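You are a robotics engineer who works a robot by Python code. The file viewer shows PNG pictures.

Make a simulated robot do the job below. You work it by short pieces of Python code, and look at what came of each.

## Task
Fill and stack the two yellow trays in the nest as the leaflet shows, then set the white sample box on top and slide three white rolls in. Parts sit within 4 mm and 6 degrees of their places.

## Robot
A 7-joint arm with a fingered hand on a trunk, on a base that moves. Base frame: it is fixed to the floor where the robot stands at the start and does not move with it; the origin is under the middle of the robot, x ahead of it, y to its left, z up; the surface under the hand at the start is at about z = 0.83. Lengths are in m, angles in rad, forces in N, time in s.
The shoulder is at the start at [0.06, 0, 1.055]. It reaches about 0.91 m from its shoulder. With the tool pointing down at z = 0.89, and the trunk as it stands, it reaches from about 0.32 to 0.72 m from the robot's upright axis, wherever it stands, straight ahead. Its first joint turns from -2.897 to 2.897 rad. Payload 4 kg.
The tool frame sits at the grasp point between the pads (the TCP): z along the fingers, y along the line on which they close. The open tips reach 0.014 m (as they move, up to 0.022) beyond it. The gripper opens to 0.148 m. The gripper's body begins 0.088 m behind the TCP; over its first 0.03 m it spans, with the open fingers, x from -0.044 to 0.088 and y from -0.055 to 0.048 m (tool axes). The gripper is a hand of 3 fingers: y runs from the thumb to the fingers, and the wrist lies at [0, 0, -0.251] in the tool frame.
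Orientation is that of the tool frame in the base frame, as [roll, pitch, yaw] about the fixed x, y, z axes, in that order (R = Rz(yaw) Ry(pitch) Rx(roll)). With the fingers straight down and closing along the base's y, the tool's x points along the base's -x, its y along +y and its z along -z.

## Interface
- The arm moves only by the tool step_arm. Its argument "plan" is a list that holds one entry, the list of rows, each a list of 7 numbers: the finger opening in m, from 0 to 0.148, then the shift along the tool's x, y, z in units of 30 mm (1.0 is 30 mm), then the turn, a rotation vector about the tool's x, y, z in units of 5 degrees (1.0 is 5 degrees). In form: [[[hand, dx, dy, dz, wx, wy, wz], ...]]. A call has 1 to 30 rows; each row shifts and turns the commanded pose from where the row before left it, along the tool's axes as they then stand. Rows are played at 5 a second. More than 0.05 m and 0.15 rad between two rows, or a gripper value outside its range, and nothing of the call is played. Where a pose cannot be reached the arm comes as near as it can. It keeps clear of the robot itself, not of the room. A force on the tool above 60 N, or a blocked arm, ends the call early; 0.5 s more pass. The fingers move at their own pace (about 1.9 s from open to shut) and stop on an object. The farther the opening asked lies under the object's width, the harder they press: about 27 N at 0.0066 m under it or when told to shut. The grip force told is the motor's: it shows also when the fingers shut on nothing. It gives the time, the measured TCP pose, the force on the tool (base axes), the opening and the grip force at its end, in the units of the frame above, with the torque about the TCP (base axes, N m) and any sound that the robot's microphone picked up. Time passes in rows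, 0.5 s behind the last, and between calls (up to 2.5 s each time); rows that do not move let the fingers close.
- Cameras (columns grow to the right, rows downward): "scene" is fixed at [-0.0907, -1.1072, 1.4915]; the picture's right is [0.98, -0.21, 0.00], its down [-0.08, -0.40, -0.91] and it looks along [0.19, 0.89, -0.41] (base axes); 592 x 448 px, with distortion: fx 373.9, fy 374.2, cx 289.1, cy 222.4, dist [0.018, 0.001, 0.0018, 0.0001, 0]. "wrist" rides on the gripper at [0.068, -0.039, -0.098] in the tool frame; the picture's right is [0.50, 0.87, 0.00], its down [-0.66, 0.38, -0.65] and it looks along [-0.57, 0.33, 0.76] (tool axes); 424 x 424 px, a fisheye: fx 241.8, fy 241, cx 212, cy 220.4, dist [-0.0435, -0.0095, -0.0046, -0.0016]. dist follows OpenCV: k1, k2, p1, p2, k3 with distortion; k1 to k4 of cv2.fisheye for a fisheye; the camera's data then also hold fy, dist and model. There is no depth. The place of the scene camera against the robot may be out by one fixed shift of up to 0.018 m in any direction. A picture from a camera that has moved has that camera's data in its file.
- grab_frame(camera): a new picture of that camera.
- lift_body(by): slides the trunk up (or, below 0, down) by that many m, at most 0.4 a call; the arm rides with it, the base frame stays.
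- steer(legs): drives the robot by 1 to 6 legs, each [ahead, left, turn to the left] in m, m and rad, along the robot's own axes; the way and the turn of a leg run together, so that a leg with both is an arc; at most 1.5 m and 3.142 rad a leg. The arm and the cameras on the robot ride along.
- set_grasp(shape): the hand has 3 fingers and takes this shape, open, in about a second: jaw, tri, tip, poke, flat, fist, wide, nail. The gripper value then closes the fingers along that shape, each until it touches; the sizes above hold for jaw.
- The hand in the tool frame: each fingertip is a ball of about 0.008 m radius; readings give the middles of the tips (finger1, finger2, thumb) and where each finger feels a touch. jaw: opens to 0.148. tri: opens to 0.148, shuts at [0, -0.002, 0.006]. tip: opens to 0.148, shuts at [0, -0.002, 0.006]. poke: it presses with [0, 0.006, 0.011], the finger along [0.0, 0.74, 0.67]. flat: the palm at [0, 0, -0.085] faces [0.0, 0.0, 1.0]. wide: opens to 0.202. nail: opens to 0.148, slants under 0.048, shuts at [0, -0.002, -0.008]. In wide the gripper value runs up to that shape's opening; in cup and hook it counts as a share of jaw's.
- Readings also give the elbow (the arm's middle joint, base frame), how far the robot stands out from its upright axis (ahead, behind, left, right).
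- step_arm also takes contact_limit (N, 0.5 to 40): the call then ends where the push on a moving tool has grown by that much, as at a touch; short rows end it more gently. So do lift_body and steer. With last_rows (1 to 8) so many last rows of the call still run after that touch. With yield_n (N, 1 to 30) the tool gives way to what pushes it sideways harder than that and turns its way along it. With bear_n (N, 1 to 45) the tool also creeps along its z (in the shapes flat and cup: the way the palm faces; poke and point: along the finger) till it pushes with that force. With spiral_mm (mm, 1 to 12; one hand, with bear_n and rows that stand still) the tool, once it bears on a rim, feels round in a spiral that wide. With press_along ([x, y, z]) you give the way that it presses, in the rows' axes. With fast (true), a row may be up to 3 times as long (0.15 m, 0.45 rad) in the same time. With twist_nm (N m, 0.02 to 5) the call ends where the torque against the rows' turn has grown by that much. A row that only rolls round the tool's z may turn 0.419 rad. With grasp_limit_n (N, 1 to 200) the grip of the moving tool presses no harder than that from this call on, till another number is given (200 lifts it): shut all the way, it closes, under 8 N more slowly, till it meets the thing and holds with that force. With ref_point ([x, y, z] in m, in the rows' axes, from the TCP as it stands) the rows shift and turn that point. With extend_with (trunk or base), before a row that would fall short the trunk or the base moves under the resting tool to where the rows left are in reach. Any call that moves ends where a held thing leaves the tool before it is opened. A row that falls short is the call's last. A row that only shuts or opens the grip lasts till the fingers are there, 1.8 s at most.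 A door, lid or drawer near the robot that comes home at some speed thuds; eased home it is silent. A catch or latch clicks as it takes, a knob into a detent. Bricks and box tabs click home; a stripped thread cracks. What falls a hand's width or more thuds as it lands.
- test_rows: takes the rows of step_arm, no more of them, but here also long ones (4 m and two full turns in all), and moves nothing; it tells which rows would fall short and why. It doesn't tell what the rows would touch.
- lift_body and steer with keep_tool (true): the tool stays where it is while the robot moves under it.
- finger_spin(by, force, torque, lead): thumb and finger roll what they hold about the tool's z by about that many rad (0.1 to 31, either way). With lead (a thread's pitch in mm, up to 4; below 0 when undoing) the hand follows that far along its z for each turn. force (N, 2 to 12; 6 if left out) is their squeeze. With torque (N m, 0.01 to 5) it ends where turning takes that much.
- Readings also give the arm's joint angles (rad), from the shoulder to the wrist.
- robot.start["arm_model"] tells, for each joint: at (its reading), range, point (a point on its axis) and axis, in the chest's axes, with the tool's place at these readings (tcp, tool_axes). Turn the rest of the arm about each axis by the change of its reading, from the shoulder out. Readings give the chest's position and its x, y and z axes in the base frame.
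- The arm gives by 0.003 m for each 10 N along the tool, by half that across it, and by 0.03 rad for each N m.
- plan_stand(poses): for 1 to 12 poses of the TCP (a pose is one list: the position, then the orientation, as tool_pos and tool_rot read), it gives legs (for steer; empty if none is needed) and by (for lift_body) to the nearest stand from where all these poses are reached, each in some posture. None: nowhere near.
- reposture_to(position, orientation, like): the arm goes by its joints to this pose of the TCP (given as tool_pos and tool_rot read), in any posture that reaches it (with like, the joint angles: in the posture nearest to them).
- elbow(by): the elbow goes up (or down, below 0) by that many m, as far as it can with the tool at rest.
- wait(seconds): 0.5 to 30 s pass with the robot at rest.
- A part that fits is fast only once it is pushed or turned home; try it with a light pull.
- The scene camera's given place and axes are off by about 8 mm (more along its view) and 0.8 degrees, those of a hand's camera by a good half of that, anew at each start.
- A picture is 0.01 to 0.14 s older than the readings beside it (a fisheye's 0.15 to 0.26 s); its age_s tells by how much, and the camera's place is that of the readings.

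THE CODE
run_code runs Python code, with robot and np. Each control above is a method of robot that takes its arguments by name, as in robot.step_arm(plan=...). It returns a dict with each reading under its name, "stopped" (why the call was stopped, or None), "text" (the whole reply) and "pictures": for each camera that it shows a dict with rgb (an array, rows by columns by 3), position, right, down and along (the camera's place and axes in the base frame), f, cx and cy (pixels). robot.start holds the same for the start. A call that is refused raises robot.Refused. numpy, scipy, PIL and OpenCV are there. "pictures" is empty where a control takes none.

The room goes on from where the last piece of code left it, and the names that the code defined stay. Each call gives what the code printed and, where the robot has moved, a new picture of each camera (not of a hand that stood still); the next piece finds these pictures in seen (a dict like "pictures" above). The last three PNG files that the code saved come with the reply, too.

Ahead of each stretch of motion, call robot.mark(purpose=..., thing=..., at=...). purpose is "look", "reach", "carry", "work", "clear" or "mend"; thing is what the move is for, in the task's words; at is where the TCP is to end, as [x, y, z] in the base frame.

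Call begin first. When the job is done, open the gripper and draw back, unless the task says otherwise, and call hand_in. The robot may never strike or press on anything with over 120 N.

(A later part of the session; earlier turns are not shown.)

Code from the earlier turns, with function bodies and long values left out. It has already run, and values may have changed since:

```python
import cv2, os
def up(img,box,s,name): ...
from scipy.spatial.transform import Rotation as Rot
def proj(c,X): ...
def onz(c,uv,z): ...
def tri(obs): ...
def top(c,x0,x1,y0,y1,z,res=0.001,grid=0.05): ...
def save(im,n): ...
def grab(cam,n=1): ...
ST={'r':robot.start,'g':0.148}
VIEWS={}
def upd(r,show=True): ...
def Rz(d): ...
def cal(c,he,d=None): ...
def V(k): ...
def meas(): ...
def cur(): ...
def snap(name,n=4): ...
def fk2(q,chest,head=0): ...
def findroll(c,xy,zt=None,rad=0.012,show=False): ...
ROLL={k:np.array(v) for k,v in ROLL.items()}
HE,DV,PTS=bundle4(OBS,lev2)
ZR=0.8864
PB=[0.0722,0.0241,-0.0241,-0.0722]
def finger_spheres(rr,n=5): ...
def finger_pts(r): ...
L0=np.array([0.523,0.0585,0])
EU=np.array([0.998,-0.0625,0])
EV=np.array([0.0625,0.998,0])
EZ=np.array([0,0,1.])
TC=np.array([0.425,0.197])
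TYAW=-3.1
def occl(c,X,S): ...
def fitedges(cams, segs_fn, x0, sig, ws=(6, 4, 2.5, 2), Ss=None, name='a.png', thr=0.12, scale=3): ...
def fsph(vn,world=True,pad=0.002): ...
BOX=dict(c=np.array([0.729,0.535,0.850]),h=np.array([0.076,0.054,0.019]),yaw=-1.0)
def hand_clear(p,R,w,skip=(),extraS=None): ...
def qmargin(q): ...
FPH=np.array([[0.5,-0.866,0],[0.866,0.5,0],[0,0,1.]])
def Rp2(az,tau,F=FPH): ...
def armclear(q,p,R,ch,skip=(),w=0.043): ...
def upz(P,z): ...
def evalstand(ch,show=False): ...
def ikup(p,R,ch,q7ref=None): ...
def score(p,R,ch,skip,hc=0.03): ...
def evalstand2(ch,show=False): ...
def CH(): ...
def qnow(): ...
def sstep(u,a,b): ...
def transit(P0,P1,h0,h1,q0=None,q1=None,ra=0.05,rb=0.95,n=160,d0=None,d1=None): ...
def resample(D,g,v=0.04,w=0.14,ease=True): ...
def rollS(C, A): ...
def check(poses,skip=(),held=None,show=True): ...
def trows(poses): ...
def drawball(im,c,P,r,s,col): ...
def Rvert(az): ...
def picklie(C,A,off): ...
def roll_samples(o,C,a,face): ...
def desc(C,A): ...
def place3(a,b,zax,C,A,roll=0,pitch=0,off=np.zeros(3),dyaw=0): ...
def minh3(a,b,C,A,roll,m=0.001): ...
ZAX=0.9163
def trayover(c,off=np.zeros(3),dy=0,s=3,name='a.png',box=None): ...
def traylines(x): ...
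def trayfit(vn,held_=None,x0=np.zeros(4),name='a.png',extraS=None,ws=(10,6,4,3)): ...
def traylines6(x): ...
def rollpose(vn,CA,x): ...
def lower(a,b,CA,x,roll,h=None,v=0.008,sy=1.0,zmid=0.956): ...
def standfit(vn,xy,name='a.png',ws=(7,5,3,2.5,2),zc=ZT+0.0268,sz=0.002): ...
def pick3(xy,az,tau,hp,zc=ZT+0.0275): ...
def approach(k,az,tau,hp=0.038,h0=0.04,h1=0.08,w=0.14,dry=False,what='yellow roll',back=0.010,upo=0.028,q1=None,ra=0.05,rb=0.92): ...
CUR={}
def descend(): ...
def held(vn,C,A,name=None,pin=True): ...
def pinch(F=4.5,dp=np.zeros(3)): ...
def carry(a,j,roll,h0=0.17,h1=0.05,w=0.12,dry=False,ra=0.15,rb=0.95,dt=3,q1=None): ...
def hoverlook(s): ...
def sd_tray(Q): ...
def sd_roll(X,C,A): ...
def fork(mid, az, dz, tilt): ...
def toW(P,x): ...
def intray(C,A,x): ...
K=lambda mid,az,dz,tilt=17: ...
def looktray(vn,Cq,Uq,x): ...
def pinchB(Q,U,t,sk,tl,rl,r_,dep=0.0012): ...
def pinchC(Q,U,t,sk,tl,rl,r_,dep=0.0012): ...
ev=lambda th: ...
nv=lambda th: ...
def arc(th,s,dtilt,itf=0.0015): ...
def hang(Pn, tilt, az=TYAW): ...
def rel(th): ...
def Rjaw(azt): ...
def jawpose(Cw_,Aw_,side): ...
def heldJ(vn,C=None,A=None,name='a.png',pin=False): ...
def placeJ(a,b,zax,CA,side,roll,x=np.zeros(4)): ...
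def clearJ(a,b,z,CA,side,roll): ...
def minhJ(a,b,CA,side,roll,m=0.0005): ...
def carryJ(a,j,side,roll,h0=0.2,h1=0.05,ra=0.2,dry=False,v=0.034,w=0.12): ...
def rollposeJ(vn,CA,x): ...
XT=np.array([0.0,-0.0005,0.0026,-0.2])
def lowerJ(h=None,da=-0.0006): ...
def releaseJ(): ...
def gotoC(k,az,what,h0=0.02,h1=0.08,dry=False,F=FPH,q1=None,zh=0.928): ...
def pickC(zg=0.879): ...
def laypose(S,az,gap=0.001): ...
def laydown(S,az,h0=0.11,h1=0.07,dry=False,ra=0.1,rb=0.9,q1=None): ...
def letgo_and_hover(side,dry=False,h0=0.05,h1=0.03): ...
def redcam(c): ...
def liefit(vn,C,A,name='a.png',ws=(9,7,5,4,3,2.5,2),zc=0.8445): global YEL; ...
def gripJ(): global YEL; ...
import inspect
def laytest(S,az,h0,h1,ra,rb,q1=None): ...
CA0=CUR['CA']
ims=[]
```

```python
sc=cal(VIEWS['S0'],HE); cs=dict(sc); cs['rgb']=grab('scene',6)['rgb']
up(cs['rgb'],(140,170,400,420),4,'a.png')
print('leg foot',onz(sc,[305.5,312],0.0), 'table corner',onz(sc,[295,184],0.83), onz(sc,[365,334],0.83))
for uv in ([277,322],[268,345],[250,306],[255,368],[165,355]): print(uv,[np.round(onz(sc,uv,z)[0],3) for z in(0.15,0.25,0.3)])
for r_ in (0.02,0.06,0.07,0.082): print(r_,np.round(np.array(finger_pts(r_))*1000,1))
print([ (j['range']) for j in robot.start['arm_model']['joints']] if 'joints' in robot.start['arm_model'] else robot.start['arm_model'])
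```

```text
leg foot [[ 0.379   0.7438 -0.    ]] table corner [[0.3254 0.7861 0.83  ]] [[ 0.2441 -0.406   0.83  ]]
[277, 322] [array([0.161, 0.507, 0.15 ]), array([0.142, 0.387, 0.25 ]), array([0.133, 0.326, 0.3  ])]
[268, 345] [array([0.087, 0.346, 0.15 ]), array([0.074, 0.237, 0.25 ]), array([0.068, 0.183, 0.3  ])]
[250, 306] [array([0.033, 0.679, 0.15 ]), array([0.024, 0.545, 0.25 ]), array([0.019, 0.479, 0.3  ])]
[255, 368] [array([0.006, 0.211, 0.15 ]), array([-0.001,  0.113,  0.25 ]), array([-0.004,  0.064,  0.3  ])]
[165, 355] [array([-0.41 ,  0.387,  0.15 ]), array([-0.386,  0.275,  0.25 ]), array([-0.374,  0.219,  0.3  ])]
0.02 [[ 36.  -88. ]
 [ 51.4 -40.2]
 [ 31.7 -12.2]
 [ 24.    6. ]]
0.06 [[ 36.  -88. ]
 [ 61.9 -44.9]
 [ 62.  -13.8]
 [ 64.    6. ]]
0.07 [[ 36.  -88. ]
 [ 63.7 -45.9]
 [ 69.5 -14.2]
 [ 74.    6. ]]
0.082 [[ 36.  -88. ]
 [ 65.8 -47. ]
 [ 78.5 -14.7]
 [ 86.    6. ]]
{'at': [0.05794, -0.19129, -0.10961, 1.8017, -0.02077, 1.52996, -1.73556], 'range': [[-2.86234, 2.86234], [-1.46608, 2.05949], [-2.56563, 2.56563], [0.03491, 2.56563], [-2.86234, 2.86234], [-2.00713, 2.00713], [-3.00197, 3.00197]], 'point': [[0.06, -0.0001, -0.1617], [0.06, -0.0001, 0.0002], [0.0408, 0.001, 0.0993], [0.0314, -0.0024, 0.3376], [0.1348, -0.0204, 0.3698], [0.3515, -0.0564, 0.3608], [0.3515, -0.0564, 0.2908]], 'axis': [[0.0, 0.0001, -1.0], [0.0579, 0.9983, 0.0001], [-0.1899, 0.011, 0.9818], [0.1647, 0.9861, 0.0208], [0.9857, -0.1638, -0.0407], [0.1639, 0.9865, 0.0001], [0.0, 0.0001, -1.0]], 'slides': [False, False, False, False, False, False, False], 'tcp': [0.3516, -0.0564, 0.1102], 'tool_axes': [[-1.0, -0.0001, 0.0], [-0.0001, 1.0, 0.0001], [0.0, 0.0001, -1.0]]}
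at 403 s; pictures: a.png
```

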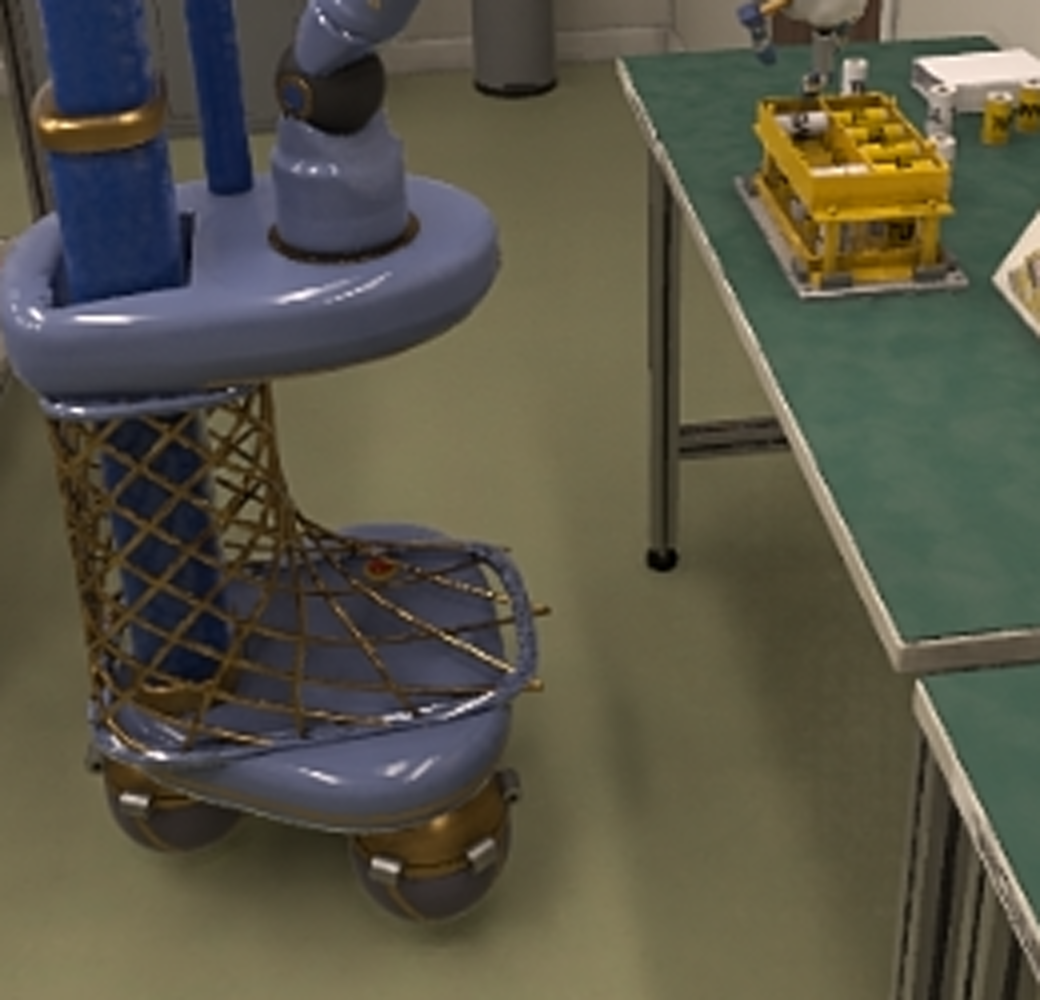

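```python
BOX.update(c=np.array([0.737,0.5385,0.848]),h=np.array([0.075,0.0525,0.018]),yaw=0.0)
for k in('Yf1','Yf2','Wb','Wa'):
    for vn in('W8a','W8g','Y7a','W5a'):
        try:
            c=V(vn); uv=proj(c,np.r_[ROLL[k],ZR])
            if uv.min()>8 and uv.max()<416 and not occl(c,np.array([np.r_[ROLL[k],ZR]]),fsph(vn))[0]: print(k,vn,findroll(c,ROLL[k]))
        except Exception as e: print(k,vn,'err')
YW=TYAW-0.2
def Rins(rollang,pitch=0,yaw=None):
    # tool z along the channels; rollang 0 = camera on top
    yaw=YW if yaw is None else yaw
    z=Rz(yaw)[:,0]; camdir=np.array([0.866,-0.5,0]); 
    A=np.c_[EZ,np.cross(z,EZ),z]           # x up
    R=A@Rz(30)                              # camera direction (-30 deg in the tool) goes up
    R=Rot.from_rotvec(z*np.radians(rollang)).as_matrix()@R
    return Rot.from_rotvec(Rz(yaw)[:,1]*np.radians(pitch)).as_matrix()@R
print(np.round(Rins(0)@[0.068,-0.039,0],3))
def TQ(a,b,z): return np.r_[TC,0]+Rz(YW)@[a,b,z]
CAn=(np.array([0.001,-0.008,0.005]),np.array([1.,0,0]))
def reqposes():
    P={}
    for k in('Yf1','Yf2','Wb','W9','Wa'):
        P[k]=[(np.r_[ROLL[k]+[0.004,0],z],Rp2(20,0)) for z in(0.879,0.935)]
    P['box']=[(np.array([0.724,0.5385,z]),Rjaw(180)) for z in(0.856,0.92)]
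    P['j']=[placeJ(-0.032,PB[j],z,CAn,1,24,XT) for j in(1,2) for z in(0.937,0.98)]
    P['bp']=[(TQ(-0.013,0,z),Rjaw(180+YW)) for z in(0.966,1.02)]
    P['ins']=[(TQ(a,b,0.957),Rins(0)) for a in(-0.15,-0.09) for b in(0.034,-0.034)]
    return P
PP=reqposes(); res_=[]
def sc2(p,R,ch):
    q=ikup(p,R,ch)
    if q is None: return -9
    a,b=armclear(q,p,R,ch,tuple(ROLL)+('box',)); m=qmargin(q)[:6]
    return min(a/0.035,b/0.025,m.min()/0.25,(q[3]-0.1)/0.45,(abs(q[5])-0.2)/0.35,1.5)
for bx in(0.02,0.05,0.08,0.11):
  for by in(0.4,0.45,0.5,0.55,0.6):
    for cz in(1.0,1.05,1.09,1.125):
        if cz<1.12 and bx+0.233>0.27+0.062*by-0.012: continue
        ch=np.array([bx,by,cz]); s={k:round(min(sc2(p,R,ch) for p,R in v),2) for k,v in PP.items()}
        res_.append((min(s.values()),min(v for k,v in s.items() if k!='ins'),bx,by,cz,s))
for r_ in sorted(res_,key=lambda r:-r[0])[:12]: print(r_)
print()
for r_ in sorted(res_,key=lambda r:-r[1])[:8]: print(r_)
```

```text
Yf1 W8g (array([0.6801, 0.3973]), 126.4, 12.4, 48)
Yf2 Y7a (array([0.7366, 0.4222]), 116.6, 12.7, 48)
Wa W8a (array([0.564 , 0.2869]), 129.2, 12.3, 48)
Wa W8g (array([0.5619, 0.2865]), 111.1, 12.3, 48)
Wa W5a (array([0.5617, 0.2828]), 126.3, 12.5, 48)
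[-0.    -0.     0.078]
(np.float64(-5.87), np.float64(-0.13), 0.11, 0.4, 1.125, {'Yf1': 1.5, 'Yf2': 1.5, 'Wb': np.float64(1.27), 'W9': np.float64(1.05), 'Wa': np.float64(0.98), 'box': 1.5, 'j': np.float64(-0.13), 'bp': np.float64(0.95), 'ins': np.float64(-5.87)})
(np.float64(-6.14), np.float64(0.14), 0.11, 0.45, 1.125, {'Yf1': 1.5, 'Yf2': 1.5, 'Wb': np.float64(1.27), 'W9': np.float64(0.97), 'Wa': np.float64(1.07), 'box': 1.5, 'j': np.float64(0.14), 'bp': np.float64(1.39), 'ins': np.float64(-6.14)})
(np.float64(-6.33), np.float64(0.51), 0.11, 0.5, 1.125, {'Yf1': 1.5, 'Yf2': 1.5, 'Wb': np.float64(1.3), 'W9': np.float64(0.92), 'Wa': np.float64(1.2), 'box': 1.5, 'j': np.float64(0.51), 'bp': 1.5, 'ins': np.float64(-6.33)})
(np.float64(-6.37), np.float64(0.24), 0.08, 0.4, 1.125, {'Yf1': 1.5, 'Yf2': 1.5, 'Wb': np.float64(1.46), 'W9': np.float64(1.22), 'Wa': np.float64(1.14), 'box': 1.5, 'j': np.float64(0.24), 'bp': np.float64(1.27), 'ins': np.float64(-6.37)})
(np.float64(-6.47), np.float64(0.51), 0.11, 0.55, 1.125, {'Yf1': 1.5, 'Yf2': 1.5, 'Wb': np.float64(1.36), 'W9': np.float64(0.9), 'Wa': np.float64(1.36), 'box': 1.5, 'j': np.float64(0.51), 'bp': 1.5, 'ins': np.float64(-6.47)})
(np.float64(-6.55), np.float64(0.49), 0.08, 0.45, 1.125, {'Yf1': 1.5, 'Yf2': 1.5, 'Wb': np.float64(1.46), 'W9': np.float64(1.14), 'Wa': np.float64(1.24), 'box': 1.5, 'j': np.float64(0.49), 'bp': np.float64(1.47), 'ins': np.float64(-6.55)})
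(np.float64(-6.56), np.float64(0.9), 0.05, 0.45, 1.0, {'Yf1': 1.5, 'Yf2': np.float64(0.9), 'Wb': 1.5, 'W9': 1.5, 'Wa': 1.5, 'box': np.float64(1.37), 'j': np.float64(1.44), 'bp': 1.5, 'ins': np.float64(-6.56)})
(np.float64(-6.57), np.float64(0.52), 0.11, 0.6, 1.125, {'Yf1': 1.5, 'Yf2': 1.5, 'Wb': np.float64(1.46), 'W9': np.float64(0.93), 'Wa': 1.5, 'box': 1.5, 'j': np.float64(0.52), 'bp': 1.5, 'ins': np.float64(-6.57)})
(np.float64(-6.6), np.float64(0.51), 0.02, 0.4, 1.125, {'Yf1': 1.5, 'Yf2': np.float64(0.51), 'Wb': 1.5, 'W9': 1.5, 'Wa': 1.5, 'box': np.float64(0.73), 'j': np.float64(1.01), 'bp': 1.5, 'ins': np.float64(-6.6)})
(np.float64(-6.62), np.float64(0.62), 0.05, 0.4, 1.125, {'Yf1': 1.5, 'Yf2': 1.5, 'Wb': 1.5, 'W9': np.float64(1.39), 'Wa': np.float64(1.32), 'box': 1.5, 'j': np.float64(0.62), 'bp': np.float64(1.44), 'ins': np.float64(-6.62)})
(np.float64(-6.68), np.float64(0.65), 0.08, 0.5, 1.125, {'Yf1': 1.5, 'Yf2': 1.5, 'Wb': np.float64(1.49), 'W9': np.float64(1.09), 'Wa': np.float64(1.37), 'box': 1.5, 'j': np.float64(0.65), 'bp': 1.5, 'ins': np.float64(-6.68)})
(np.float64(-6.73), np.float64(1.13), 0.05, 0.45, 1.05, {'Yf1': 1.5, 'Yf2': np.float64(1.34), 'Wb': 1.5, 'W9': 1.5, 'Wa': 1.5, 'box': 1.5, 'j': np.float64(1.13), 'bp': 1.5, 'ins': np.float64(-6.73)})

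(np.float64(-7.37), np.float64(1.21), 0.05, 0.5, 1.05, {'Yf1': 1.5, 'Yf2': np.float64(1.21), 'Wb': 1.5, 'W9': 1.5, 'Wa': 1.5, 'box': 1.5, 'j': np.float64(1.28), 'bp': 1.5, 'ins': np.float64(-7.37)})
(np.float64(-6.73), np.float64(1.13), 0.05, 0.45, 1.05, {'Yf1': 1.5, 'Yf2': np.float64(1.34), 'Wb': 1.5, 'W9': 1.5, 'Wa': 1.5, 'box': 1.5, 'j': np.float64(1.13), 'bp': 1.5, 'ins': np.float64(-6.73)})
(np.float64(-7.56), np.float64(1.0), 0.05, 0.5, 1.09, {'Yf1': 1.5, 'Yf2': np.float64(1.42), 'Wb': 1.5, 'W9': np.float64(1.5), 'Wa': 1.5, 'box': 1.5, 'j': np.float64(1.0), 'bp': 1.5, 'ins': np.float64(-7.56)})
(np.float64(-8.23), np.float64(0.98), 0.05, 0.55, 1.09, {'Yf1': 1.5, 'Yf2': np.float64(1.19), 'Wb': 1.5, 'W9': np.float64(1.48), 'Wa': 1.5, 'box': 1.5, 'j': np.float64(0.98), 'bp': 1.5, 'ins': np.float64(-8.23)})
(np.float64(-6.93), np.float64(0.95), 0.05, 0.45, 1.09, {'Yf1': 1.5, 'Yf2': 1.5, 'Wb': 1.5, 'W9': 1.5, 'Wa': 1.5, 'box': 1.5, 'j': np.float64(0.95), 'bp': 1.5, 'ins': np.float64(-6.93)})
(np.float64(-8.06), np.float64(0.92), 0.05, 0.55, 1.05, {'Yf1': 1.5, 'Yf2': np.float64(0.92), 'Wb': 1.5, 'W9': 1.5, 'Wa': 1.5, 'box': 1.5, 'j': np.float64(1.26), 'bp': 1.5, 'ins': np.float64(-8.06)})
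(np.float64(-6.56), np.float64(0.9), 0.05, 0.45, 1.0, {'Yf1': 1.5, 'Yf2': np.float64(0.9), 'Wb': 1.5, 'W9': 1.5, 'Wa': 1.5, 'box': np.float64(1.37), 'j': np.float64(1.44), 'bp': 1.5, 'ins': np.float64(-6.56)})
(np.float64(-7.17), np.float64(0.83), 0.05, 0.45, 1.125, {'Yf1': 1.5, 'Yf2': 1.5, 'Wb': 1.5, 'W9': np.float64(1.31), 'Wa': np.float64(1.42), 'box': 1.5, 'j': np.float64(0.83), 'bp': 1.5, 'ins': np.float64(-7.17)})
at 403 s; pictures: none, as the robot has not moved
```

```python
def ikup(p,R,ch,q7ref=None):
    wr=p-0.251*R[:,2]; a=np.arctan2(wr[1]-ch[1],wr[0]-ch[0]-0.06)
    q=np.array([-a,0.3,0,1.8,0,0.9,0.])
    for i in range(30):
        tcp,A,pts,axs=fk2(q,ch); w_=tcp-0.251*A[:,2]; e=wr-w_
        if np.linalg.norm(e)<1e-5: break
        J=np.cross(axs[[0,1,3]],w_-pts[[0,1,3]]).T; d=np.linalg.solve(J.T@J+1e-5*np.eye(3),J.T@e); d*=min(1,0.4/np.abs(d).max()); q[[0,1,3]]+=d
    if np.linalg.norm(e)>1e-3 or q[3]<0.03: return None
    q[4:]=0; _,A0,_,axs=fk2(q,ch); B=np.c_[np.cross(axs[5],axs[4]),axs[5],axs[4]]
    q[4:]=Rot.from_matrix(B.T@R@A0.T@B).as_euler('ZYZ')
    return q
ROLL['Wa']=np.array([0.562,0.285]); ROLL['Yf1']=np.array([0.6805,0.396])
res_=[]
for bx in(0.02,0.05):
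  for by in(0.45,0.48,0.5,0.52,0.55,0.6):
    for cz in(1.0,1.03,1.05,1.09):
        if cz<1.12 and bx+0.233>0.27+0.062*by-0.012: continue
        ch=np.array([bx,by,cz]); s={k:float(round(min(sc2(p,R,ch) for p,R in v),2)) for k,v in PP.items()}
        res_.append((min(s.values()),min(v for k,v in s.items() if k!='ins'),bx,by,cz,s))
for r_ in sorted(res_,key=lambda r:-r[0])[:10]: print(r_)
ch=np.array([0.05,0.52,1.04])
for p,R in PP['ins']: q=ikup(p,R,ch); print(np.round(q,2),np.round(armclear(q,p,R,ch),3))
```

```text
(0.95, 0.98, 0.05, 0.55, 1.09, {'Yf1': 1.5, 'Yf2': 1.19, 'Wb': 1.5, 'W9': 1.48, 'Wa': 1.5, 'box': 1.5, 'j': 0.98, 'bp': 1.5, 'ins': 0.95})
(0.76, 0.92, 0.05, 0.55, 1.05, {'Yf1': 1.5, 'Yf2': 0.92, 'Wb': 1.5, 'W9': 1.5, 'Wa': 1.5, 'box': 1.5, 'j': 1.26, 'bp': 1.5, 'ins': 0.76})
(0.67, 0.67, 0.05, 0.55, 1.03, {'Yf1': 1.5, 'Yf2': 0.67, 'Wb': 1.5, 'W9': 1.5, 'Wa': 1.5, 'box': 1.5, 'j': 1.4, 'bp': 1.5, 'ins': 0.68})
(0.66, 0.66, 0.05, 0.6, 1.09, {'Yf1': 1.5, 'Yf2': 0.66, 'Wb': 1.5, 'W9': 1.5, 'Wa': 1.5, 'box': 1.5, 'j': 1.0, 'bp': 1.5, 'ins': 1.5})
(0.58, 0.99, 0.05, 0.52, 1.09, {'Yf1': 1.5, 'Yf2': 1.35, 'Wb': 1.5, 'W9': 1.49, 'Wa': 1.5, 'box': 1.5, 'j': 0.99, 'bp': 1.5, 'ins': 0.58})
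(0.37, 1.13, 0.05, 0.52, 1.05, {'Yf1': 1.5, 'Yf2': 1.13, 'Wb': 1.5, 'W9': 1.5, 'Wa': 1.5, 'box': 1.5, 'j': 1.26, 'bp': 1.5, 'ins': 0.37})
(0.34, 1.0, 0.05, 0.5, 1.09, {'Yf1': 1.5, 'Yf2': 1.42, 'Wb': 1.5, 'W9': 1.5, 'Wa': 1.5, 'box': 1.5, 'j': 1.0, 'bp': 1.5, 'ins': 0.34})
(0.29, 0.95, 0.05, 0.52, 1.03, {'Yf1': 1.5, 'Yf2': 0.95, 'Wb': 1.5, 'W9': 1.5, 'Wa': 1.5, 'box': 1.5, 'j': 1.41, 'bp': 1.5, 'ins': 0.29})
(0.21, 0.33, 0.05, 0.52, 1.0, {'Yf1': 1.5, 'Yf2': 0.33, 'Wb': 1.5, 'W9': 1.5, 'Wa': 1.5, 'box': 1.5, 'j': 1.5, 'bp': 1.5, 'ins': 0.21})
(0.12, 1.21, 0.05, 0.5, 1.05, {'Yf1': 1.5, 'Yf2': 1.21, 'Wb': 1.5, 'W9': 1.5, 'Wa': 1.5, 'box': 1.5, 'j': 1.28, 'bp': 1.5, 'ins': 0.12})
[ 1.87  0.68  0.    2.46  1.32  1.57 -1.04] [0.071 0.299]
[ 1.83  0.72  0.    2.24  1.38  1.61 -0.87] [0.121 0.299]
[ 1.66  0.67  0.    2.48  1.54  1.57 -1.06] [0.074 0.239]
[ 1.65  0.72  0.    2.26  1.55  1.57 -0.88] [0.124 0.24 ]
at 403 s; pictures: none, as the robot has not moved
```

```python
CUR['F']=FPH; CUR['CA']=(np.array([0,0.0005,0.0215]),np.array([0,0,-1.]))
def layeval(S,az,ch):
    p,R=laypose(S,az); q=ikup(p,R,ch)
    if q is None: return None
    D=hand_clear(p,R,0.042); D.pop('table'); hc=min(D.values())
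    a,b=armclear(q,p,R,ch)
    A=Rz(az)[:,0]; Pj=jawpose(np.r_[S,0.8445],A,1); D2=hand_clear(*Pj,0.054); D2.pop('table'); hj=min(D2.values())
    m=qmargin(q)
    return min(hc/0.03,hj/0.03,a/0.035,b/0.03,m.min()/0.25,(q[5]-0.2)/0.45,1.5),q,(hc,hj,a,b)
for ch in (np.array([0.05,0.55,1.07]),):
    out=[]
    for x in np.arange(0.40,0.72,0.02):
        for y in np.arange(0.30,0.72,0.02):
            if min(np.hypot(*(np.array([x,y])-v)) for v in ROLL.values())<0.07: continue
            for az in(-45,-30,-15,0,15,30,45,60,75,90):
                e=layeval(np.array([x,y]),az,ch)
                if e is not None and e[0]>0.6: out.append((round(e[0],2),round(x,2),round(y,2),az,np.round(e[1],2),np.round(e[2],3)))
    out.sort(key=lambda r:-r[0])
    print(len(out))
    for o in out[:40]: print(o)
```

```text
228
(1.5, np.float64(0.42), np.float64(0.64), 90, array([ 0.48,  0.84,  0.  ,  2.19,  1.05,  1.26, -1.98]), array([0.065, 0.091, 0.063, 0.046]))
(1.5, np.float64(0.42), np.float64(0.7), -45, array([-1.19,  0.84,  0.  ,  2.17, -1.13,  1.26, -2.22]), array([0.189, 0.13 , 0.091, 0.222]))
(1.5, np.float64(0.44), np.float64(0.64), 90, array([ 0.46,  0.85,  0.  ,  2.12,  1.07,  1.28, -1.94]), array([0.057, 0.073, 0.081, 0.047]))
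(1.5, np.float64(0.44), np.float64(0.66), 90, array([ 0.41,  0.84,  0.  ,  2.15,  1.12,  1.26, -1.96]), array([0.064, 0.084, 0.081, 0.064]))
(1.5, np.float64(0.44), np.float64(0.68), 90, array([ 0.35,  0.84,  0.  ,  2.18,  1.18,  1.25, -1.97]), array([0.065, 0.097, 0.082, 0.082]))
(1.5, np.float64(0.44), np.float64(0.7), -45, array([-1.14,  0.85,  0.  ,  2.14, -1.17,  1.26, -2.24]), array([0.176, 0.122, 0.108, 0.122]))
(1.5, np.float64(0.46), np.float64(0.68), -45, array([-1.06,  0.84,  0.  ,  2.17, -1.25,  1.24, -2.23]), array([0.148, 0.097, 0.113, 0.084]))
(1.5, np.float64(0.46), np.float64(0.68), 90, array([ 0.33,  0.85,  0.  ,  2.11,  1.18,  1.27, -1.92]), array([0.045, 0.083, 0.1  , 0.083]))
(1.5, np.float64(0.46), np.float64(0.7), -45, array([-1.09,  0.86,  0.  ,  2.11, -1.21,  1.26, -2.27]), array([0.164, 0.11 , 0.126, 0.083]))
(1.5, np.float64(0.46), np.float64(0.7), 90, array([ 0.28,  0.85,  0.  ,  2.13,  1.24,  1.25, -1.93]), array([0.047, 0.1  , 0.103, 0.084]))
(1.5, np.float64(0.48), np.float64(0.68), -45, array([-1.01,  0.85,  0.  ,  2.14, -1.29,  1.24, -2.26]), array([0.136, 0.082, 0.129, 0.084]))
(1.5, np.float64(0.48), np.float64(0.7), -45, array([-1.04,  0.86,  0.  ,  2.08, -1.25,  1.26, -2.3 ]), array([0.154, 0.097, 0.141, 0.083]))
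(1.5, np.float64(0.5), np.float64(0.66), -45, array([-0.94,  0.84,  0.  ,  2.15, -1.37,  1.23, -2.24]), array([0.109, 0.054, 0.135, 0.084]))
(1.5, np.float64(0.5), np.float64(0.68), -45, array([-0.97,  0.86,  0.  ,  2.1 , -1.32,  1.24, -2.29]), array([0.127, 0.069, 0.146, 0.083]))
(1.5, np.float64(0.5), np.float64(0.7), -45, array([-1.  ,  0.87,  0.  ,  2.04, -1.28,  1.26, -2.33]), array([0.145, 0.085, 0.157, 0.083]))
(1.5, np.float64(0.52), np.float64(0.68), -45, array([-0.92,  0.87,  0.  ,  2.06, -1.35,  1.24, -2.32]), array([0.119, 0.058, 0.162, 0.083]))
(1.5, np.float64(0.52), np.float64(0.7), -45, array([-0.95,  0.89,  0.  ,  2.  , -1.31,  1.26, -2.36]), array([0.139, 0.076, 0.173, 0.083]))
(1.5, np.float64(0.54), np.float64(0.68), -45, array([-0.88,  0.88,  0.  ,  2.01, -1.38,  1.24, -2.36]), array([0.115, 0.051, 0.18 , 0.083]))
(1.5, np.float64(0.54), np.float64(0.7), -45, array([-0.92,  0.9 ,  0.  ,  1.95, -1.34,  1.26, -2.4 ]), array([0.134, 0.071, 0.19 , 0.083]))
(1.5, np.float64(0.54), np.float64(0.7), -30, array([-0.92,  0.84,  0.  ,  2.19, -1.66,  1.19, -2.22]), array([0.127, 0.073, 0.138, 0.084]))
(1.5, np.float64(0.56), np.float64(0.68), -45, array([-0.85,  0.9 ,  0.  ,  1.96, -1.41,  1.24, -2.39]), array([0.11 , 0.049, 0.197, 0.083]))
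(1.5, np.float64(0.56), np.float64(0.7), -45, array([-0.88,  0.92,  0.  ,  1.9 , -1.36,  1.25, -2.43]), array([0.129, 0.069, 0.197, 0.083]))
(1.5, np.float64(0.56), np.float64(0.7), -30, array([-0.87,  0.85,  0.  ,  2.14, -1.69,  1.18, -2.25]), array([0.121, 0.075, 0.151, 0.084]))
(1.5, np.float64(0.58), np.float64(0.68), -45, array([-0.81,  0.91,  0.  ,  1.91, -1.43,  1.23, -2.43]), array([0.106, 0.053, 0.197, 0.083]))
(1.5, np.float64(0.58), np.float64(0.68), -30, array([-0.79,  0.85,  0.  ,  2.15, -1.77,  1.17, -2.25]), array([0.097, 0.061, 0.152, 0.084]))
(1.5, np.float64(0.58), np.float64(0.7), -45, array([-0.84,  0.93,  0.  ,  1.85, -1.38,  1.25, -2.47]), array([0.126, 0.072, 0.197, 0.083]))
(1.5, np.float64(0.58), np.float64(0.7), -30, array([-0.83,  0.86,  0.  ,  2.1 , -1.71,  1.17, -2.29]), array([0.117, 0.072, 0.165, 0.084]))
(1.5, np.float64(0.6), np.float64(0.68), -45, array([-0.78,  0.93,  0.  ,  1.85, -1.44,  1.23, -2.47]), array([0.102, 0.056, 0.197, 0.083]))
(1.5, np.float64(0.6), np.float64(0.68), -30, array([-0.75,  0.86,  0.  ,  2.1 , -1.79,  1.16, -2.29]), array([0.097, 0.046, 0.166, 0.084]))
(1.5, np.float64(0.6), np.float64(0.7), -45, array([-0.81,  0.95,  0.  ,  1.8 , -1.4 ,  1.24, -2.51]), array([0.119, 0.066, 0.196, 0.083]))
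(1.5, np.float64(0.6), np.float64(0.7), -30, array([-0.79,  0.87,  0.  ,  2.05, -1.74,  1.16, -2.33]), array([0.117, 0.059, 0.179, 0.083]))
(1.5, np.float64(0.62), np.float64(0.7), -45, array([-0.78,  0.97,  0.  ,  1.74, -1.42,  1.24, -2.55]), array([0.11 , 0.054, 0.196, 0.083]))
(1.5, np.float64(0.62), np.float64(0.7), -30, array([-0.76,  0.89,  0.  ,  2.  , -1.75,  1.14, -2.37]), array([0.108, 0.05 , 0.193, 0.083]))
(1.5, np.float64(0.64), np.float64(0.7), -45, array([-0.75,  0.99,  0.  ,  1.68, -1.43,  1.23, -2.6 ]), array([0.105, 0.046, 0.195, 0.083]))
(1.5, np.float64(0.64), np.float64(0.7), -30, array([-0.72,  0.9 ,  0.  ,  1.94, -1.77,  1.13, -2.41]), array([0.097, 0.047, 0.197, 0.083]))
(1.5, np.float64(0.64), np.float64(0.7), -15, array([-0.64,  0.85,  0.  ,  2.15, -2.18,  1.12, -2.22]), array([0.089, 0.055, 0.155, 0.084]))
(1.5, np.float64(0.66), np.float64(0.7), -30, array([-0.69,  0.92,  0.  ,  1.88, -1.78,  1.11, -2.45]), array([0.089, 0.047, 0.197, 0.083]))
(1.5, np.float64(0.66), np.float64(0.7), -15, array([-0.61,  0.86,  0.  ,  2.09, -2.2 ,  1.09, -2.26]), array([0.081, 0.055, 0.171, 0.084]))
(1.5, np.float64(0.68), np.float64(0.7), -30, array([-0.66,  0.94,  0.  ,  1.82, -1.79,  1.09, -2.49]), array([0.085, 0.047, 0.196, 0.083]))
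(1.5, np.float64(0.68), np.float64(0.7), -15, array([-0.58,  0.88,  0.  ,  2.03, -2.21,  1.06, -2.29]), array([0.078, 0.055, 0.187, 0.083]))
at 403 s; pictures: none, as the robot has not moved
```

```python
ch=np.array([0.05,0.55,1.07]); out=[]
for x in np.arange(0.40,0.70,0.015):
    for y in np.arange(0.30,0.56,0.015):
        if min(np.hypot(*(np.array([x,y])-v)) for v in ROLL.values())<0.07: continue
        for az in(-90,-80,-70,-60,-50,-40,-30,0,15,30,45,60):
            e=layeval(np.array([x,y]),az,ch)
            if e is not None and e[0]>0.6: out.append((float(round(e[0],2)),float(round(x,3)),float(round(y,3)),az,np.round(e[1],2),np.round(e[2],3)))
out.sort(key=lambda r:-r[0])
print(len(out))
for o in out[:30]: print(o)
```

```text
241
(1.5, 0.4, 0.495, -90, array([-0.6 ,  0.84,  0.  ,  2.18, -0.94,  1.27, -2.2 ]), array([0.085, 0.096, 0.058, 0.084]))
(1.5, 0.4, 0.51, -90, array([-0.63,  0.85,  0.  ,  2.15, -0.9 ,  1.29, -2.22]), array([0.091, 0.096, 0.059, 0.084]))
(1.5, 0.4, 0.525, -90, array([-0.66,  0.85,  0.  ,  2.12, -0.87,  1.31, -2.23]), array([0.1  , 0.093, 0.061, 0.083]))
(1.5, 0.4, 0.54, -90, array([-0.69,  0.86,  0.  ,  2.09, -0.83,  1.33, -2.25]), array([0.106, 0.092, 0.064, 0.083]))
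(1.5, 0.4, 0.555, -90, array([-0.72,  0.87,  0.  ,  2.05, -0.8 ,  1.35, -2.26]), array([0.113, 0.092, 0.067, 0.083]))
(1.5, 0.4, 0.555, -80, array([-0.8 ,  0.84,  0.  ,  2.17, -0.91,  1.28, -2.2 ]), array([0.12 , 0.094, 0.054, 0.084]))
(1.5, 0.415, 0.465, -90, array([-0.5 ,  0.84,  0.  ,  2.19, -1.04,  1.26, -2.2 ]), array([0.064, 0.071, 0.074, 0.084]))
(1.5, 0.415, 0.48, -90, array([-0.54,  0.84,  0.  ,  2.16, -0.99,  1.28, -2.22]), array([0.068, 0.084, 0.073, 0.084]))
(1.5, 0.415, 0.495, -90, array([-0.57,  0.85,  0.  ,  2.14, -0.96,  1.29, -2.23]), array([0.073, 0.088, 0.073, 0.084]))
(1.5, 0.415, 0.51, -90, array([-0.61,  0.86,  0.  ,  2.11, -0.92,  1.31, -2.25]), array([0.08 , 0.082, 0.074, 0.083]))
(1.5, 0.415, 0.525, -90, array([-0.64,  0.86,  0.  ,  2.08, -0.88,  1.33, -2.26]), array([0.086, 0.078, 0.076, 0.083]))
(1.5, 0.415, 0.54, -90, array([-0.67,  0.87,  0.  ,  2.04, -0.85,  1.35, -2.28]), array([0.093, 0.077, 0.078, 0.083]))
(1.5, 0.415, 0.54, -80, array([-0.74,  0.84,  0.  ,  2.17, -0.97,  1.28, -2.21]), array([0.102, 0.078, 0.066, 0.084]))
(1.5, 0.415, 0.555, -90, array([-0.7 ,  0.88,  0.  ,  2.01, -0.82,  1.37, -2.29]), array([0.1  , 0.077, 0.082, 0.083]))
(1.5, 0.415, 0.555, -80, array([-0.77,  0.85,  0.  ,  2.13, -0.93,  1.3 , -2.23]), array([0.105, 0.079, 0.069, 0.084]))
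(1.5, 0.43, 0.435, -90, array([-0.4 ,  0.84,  0.  ,  2.19, -1.13,  1.25, -2.21]), array([0.052, 0.049, 0.092, 0.084]))
(1.5, 0.43, 0.45, -90, array([-0.44,  0.84,  0.  ,  2.17, -1.09,  1.26, -2.22]), array([0.051, 0.06 , 0.09 , 0.084]))
(1.5, 0.43, 0.465, -90, array([-0.48,  0.85,  0.  ,  2.14, -1.05,  1.28, -2.23]), array([0.053, 0.072, 0.088, 0.084]))
(1.5, 0.43, 0.48, -90, array([-0.52,  0.85,  0.  ,  2.12, -1.01,  1.29, -2.25]), array([0.057, 0.082, 0.088, 0.083]))
(1.5, 0.43, 0.495, -90, array([-0.55,  0.86,  0.  ,  2.09, -0.97,  1.31, -2.26]), array([0.062, 0.074, 0.088, 0.083]))
(1.5, 0.43, 0.51, -90, array([-0.58,  0.87,  0.  ,  2.06, -0.93,  1.33, -2.28]), array([0.066, 0.068, 0.089, 0.083]))
(1.5, 0.43, 0.525, -90, array([-0.62,  0.88,  0.  ,  2.03, -0.9 ,  1.35, -2.29]), array([0.073, 0.064, 0.091, 0.083]))
(1.5, 0.43, 0.525, -80, array([-0.68,  0.84,  0.  ,  2.16, -1.03,  1.27, -2.22]), array([0.085, 0.063, 0.079, 0.084]))
(1.5, 0.43, 0.54, -90, array([-0.65,  0.89,  0.  ,  2.  , -0.87,  1.37, -2.3 ]), array([0.08 , 0.062, 0.093, 0.083]))
(1.5, 0.43, 0.54, -80, array([-0.71,  0.85,  0.  ,  2.13, -0.99,  1.29, -2.24]), array([0.087, 0.063, 0.081, 0.084]))
(1.5, 0.43, 0.555, -90, array([-0.68,  0.9 ,  0.  ,  1.96, -0.83,  1.39, -2.32]), array([0.086, 0.063, 0.096, 0.083]))
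(1.5, 0.43, 0.555, -80, array([-0.74,  0.86,  0.  ,  2.1 , -0.95,  1.31, -2.26]), array([0.091, 0.065, 0.084, 0.083]))
(1.5, 0.445, 0.48, -90, array([-0.5 ,  0.87,  0.  ,  2.07, -1.02,  1.31, -2.28]), array([0.045, 0.071, 0.103, 0.083]))
(1.5, 0.445, 0.495, -90, array([-0.53,  0.87,  0.  ,  2.05, -0.98,  1.32, -2.29]), array([0.047, 0.062, 0.103, 0.083]))
(1.5, 0.445, 0.495, -80, array([-0.58,  0.84,  0.  ,  2.18, -1.12,  1.25, -2.21]), array([0.061, 0.058, 0.092, 0.084]))
at 403 s; pictures: none, as the robot has not moved
```

```python
ims=[]
for k in ('W8q','W5q','W8u'):
    c=V(k); im=top(c,0.20,0.42,0.36,0.72,0.83,res=0.0007); cv2.putText(im,k,(200,60),0,0.8,(0,255,255),2)
    a_=np.array([[0.27+0.062*y,y] for y in(0.36,0.72)]); px=np.c_[(0.72-a_[:,1])/0.0007,(0.42-a_[:,0])/0.0007].astype(int); cv2.line(im,tuple(px[0]),tuple(px[1]),(0,255,255),1); ims.append(im)
save(np.vstack(ims),'a.png'); print(ST['r']['text'])
```

```text
time_s: 402.5
tool_pos: [0.3988, 0.2716, 0.9925]
tool_rot: [2.656, -0.004, 3.077]
contact_force: [0.2, 0.1, -0.7]
ft_torque: [-0.02, -0.04, 0.01]
gripper_width: 0.0469
grasp_force: 0.2
shape: jaw
fingertips: [[0.0278, 0.0162, 0.0059], [-0.0253, 0.0155, 0.0046], [0.0006, -0.0321, 0.0063]]
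joint angles: [0.827, 0.548, 0.583, 1.307, 0.183, 1.482, -1.824]
elbow: [0.0804, 0.2432, 1.2425]
joints allow a turn about the tool's z of: [5.061, -1.92]
trunk travel left (down, up): [-0.406, 0.184]
robot x, y, heading: [-0.1315, 0.3805, 0.009]
stands out: [0.595, 0.307, 0.327, 0.301]
chest position: [-0.1318, 0.3768, 0.9705]
chest axes: [[1.0, 0.0061, 0.0], [-0.0061, 1.0, 0.0], [0.0, 0.0, 1.0]]
at 403 s; pictures: a.png
```

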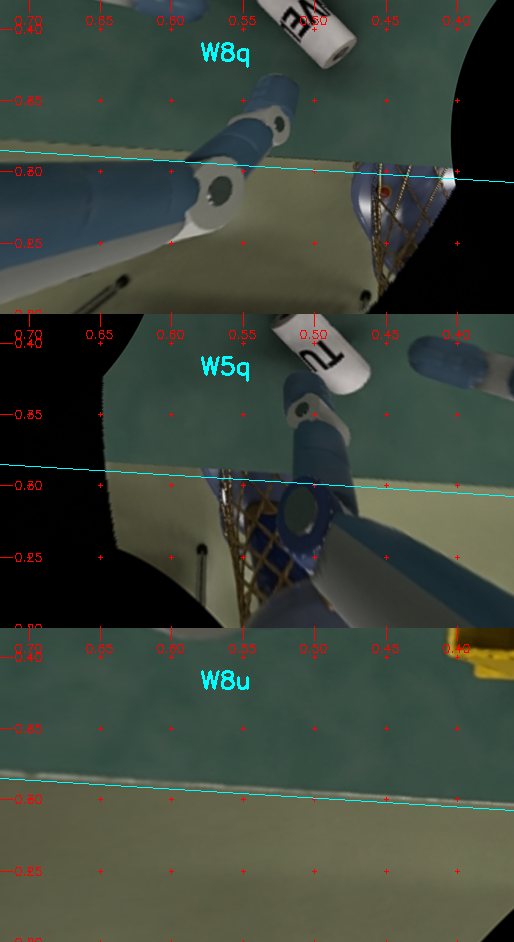

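```python
robot.mark(purpose='reach',thing='yellow roll (far, beside the sample box)',at=[0.68,0.396,0.88])
r=upd(robot.lift_body(by=0.105,keep_tool=True))
d=np.array([0.048,0.545])-CH()[:2]; hd=0.0075
leg=[float(d@[np.cos(hd),np.sin(hd)]),float(d@[-np.sin(hd),np.cos(hd)]),-0.007]
r=upd(robot.steer(legs=[leg])); print(r['text'])
ST['cmd']=meas()
```

```text
t 404.7 pos [0.3988, 0.2709, 0.9904] rot [2.656, -0.004, 3.077] F [0.1, -0.4, -0.2] w 0.0469 gf 0.1 stop None
t 406.7 pos [0.5773, 0.4373, 0.9912] rot [2.655, -0.005, 3.07] F [-0.2, -0.4, -0.6] w 0.0469 gf 0.0 stop None
time_s: 406.7
tool_pos: [0.5773, 0.4373, 0.9912]
tool_rot: [2.655, -0.005, 3.07]
contact_force: [-0.2, -0.4, -0.6]
ft_torque: [0.0, -0.01, -0.01]
gripper_width: 0.0469
grasp_force: 0.0
shape: jaw
fingertips: [[0.0278, 0.0162, 0.0059], [-0.0253, 0.0155, 0.0046], [0.0006, -0.0321, 0.0063]]
joint angles: [0.848, 0.642, 0.583, 1.499, 0.14, 1.225, -1.894]
elbow: [0.2707, 0.392, 1.3238]
trunk travel left (down, up): [-0.509, 0.081]
robot x, y, heading: [0.0493, 0.5457, 0.0]
stands out: [0.595, 0.338, 0.326, 0.313]
chest position: [0.0483, 0.5473, 1.0732]
chest axes: [[1.0, -0.0006, 0.0001], [0.0006, 1.0, 0.0003], [-0.0001, -0.0003, 1.0]]
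at 407 s; pictures: scene, wrist
```

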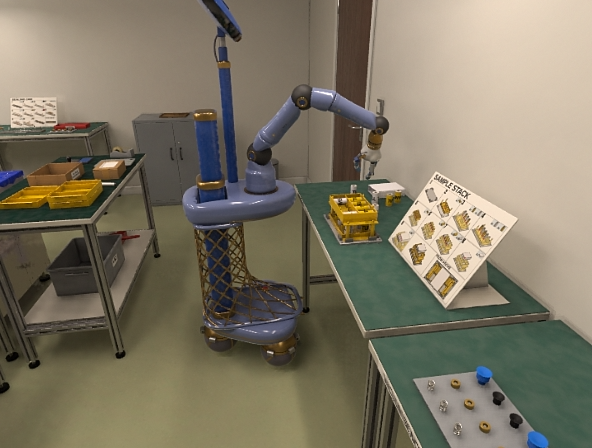

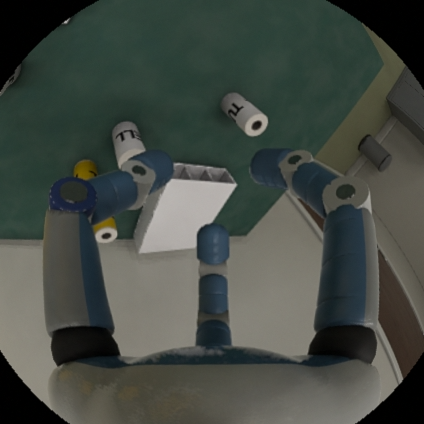

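```python
c=snap('B0',6)
for k in('W9','Yf1'): f=findroll(c,ROLL[k]); print(k,f,np.round((f[0]-ROLL[k])*1000,1))
save(top(c,0.52,0.86,0.34,0.64,0.866,res=0.0004),'a.png')
FTH=Rz(180)
for az in (195,206,215):
    R=Rp2(az,0,FTH); D=hand_clear(np.r_[ROLL['Yf1'],0.879],R,0.042,skip=('Yf1',)); print(az,{k:round(v*1000) for k,v in D.items() if v<0.05}, np.round(ikup(np.r_[ROLL['Yf1'],0.879],R,CH()),2))
gotoC('Yf1',206,'yellow roll',h0=0.0,h1=0.04,F=FTH,dry=True)
```

```text
W9 (array([0.5637, 0.5406]), 127.3, 12.8, 48) [-1.2 -3.5]
Yf1 (array([0.6709, 0.3807]), 8.3, 16.8, 27) [ -9.6 -15.3]
195 {'table': 33, 'box': 48, 'Wb': 23, 'Yf2': 22} [ 0.26  0.92  0.    1.14 -0.    1.08 -0.52]
206 {'table': 33, 'box': 47, 'Wb': 31, 'Yf2': 28} [ 0.26  0.92  0.    1.14 -0.    1.08 -0.71]
215 {'table': 33, 'box': 47, 'Wb': 27, 'Yf2': 23} [ 0.26  0.92  0.    1.14 -0.    1.08 -0.87]
rows 11
 hand Wb:84 Wb:83 Wb:80 Wb:78 Wb:75 Wb:71 Yf1:65 Yf1:58 Yf1:49 Yf1:39 Yf1:31
 arm 0.199 0.1 qmin [ 0.26  0.57  0.    1.1  -0.    1.19 -2.05] qmax [ 0.45  0.86  0.    1.49  0.45  1.29 -0.71] none 0
test: every row is in reach
fingertips at the last pose, as now bent (base frame): [[0.683, 0.428, 0.922], [0.706, 0.38, 0.923], [0.652, 0.382, 0.922]]
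at 407 s; pictures: scene, wrist, a.png
```

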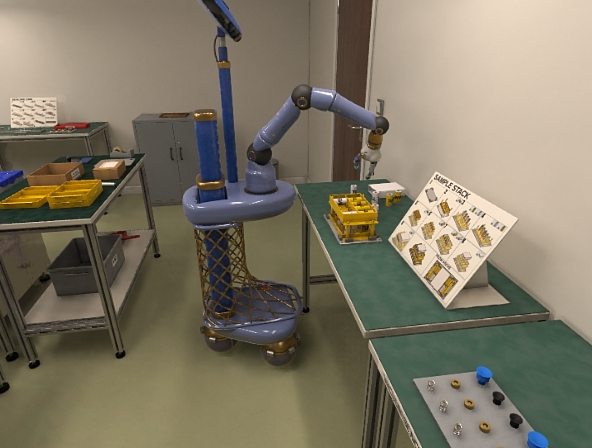

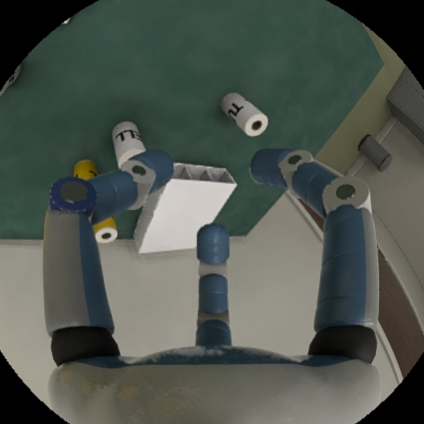

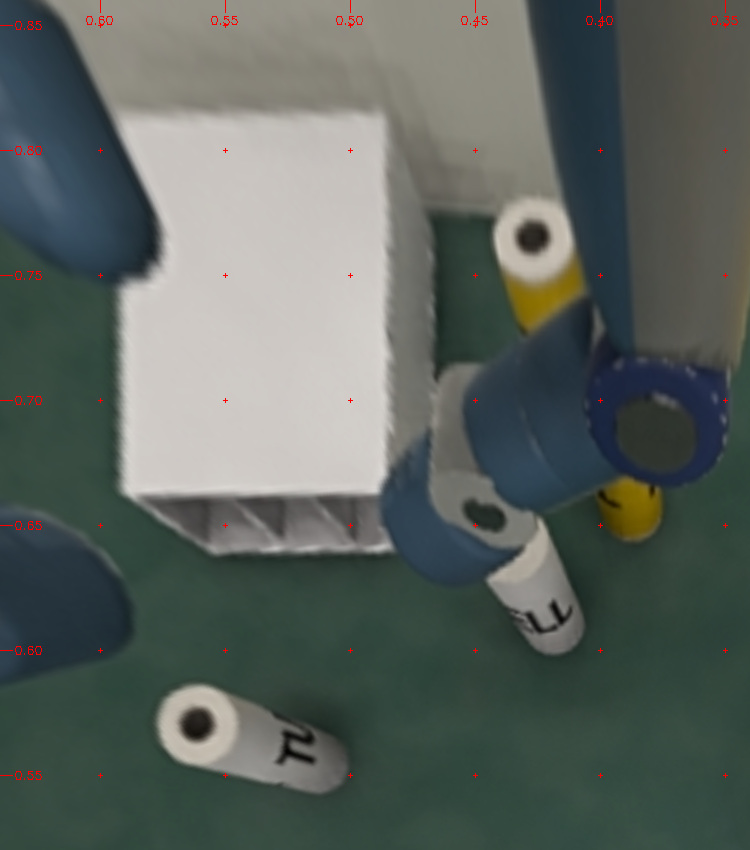

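```python
YEL=True
BOX.update(c=np.array([0.738,0.5385,0.848]),h=np.array([0.076,0.0535,0.018]),yaw=0.0)
gotoC('Yf1',206,'yellow roll',h0=0.0,h1=0.035,F=FTH)
```

```text
rows 11
 hand Wb:84 Wb:82 Wb:80 Wb:77 Wb:73 Yf1:70 Yf1:63 Yf1:56 Yf1:48 Yf1:39 Yf1:31
 arm 0.199 0.1 qmin [ 0.26  0.57  0.    1.1  -0.    1.19 -2.05] qmax [ 0.45  0.86  0.    1.49  0.45  1.29 -0.71] none 0
t 409.4 pos [0.6815, 0.3963, 0.9273] rot [3.139, 0.002, 2.025] F [0.3, 0.9, 0.3] w 0.0404 gf 0.1 stop None
   | mean force: [-0.15, -0.02, -0.37]
   | joints allow a turn about the tool's z of: [4.014, -2.618]
   err mm [ 1.   0.3 -0.7] deg [-0.04 -0.18  0.02]
hole [0.6829 0.3928] [ 2.4 -3.2] (105.7, 13.1, 48) [ 0.326  0.862  0.133  1.098 -0.105  1.185 -0.654]
fit n 128 inl 124 med 0.24
Yf1a roll at [0.6833 0.3922 0.8582] shift [ 0.4 -0.5]
at 409 s; pictures: scene, wrist, a.png
```

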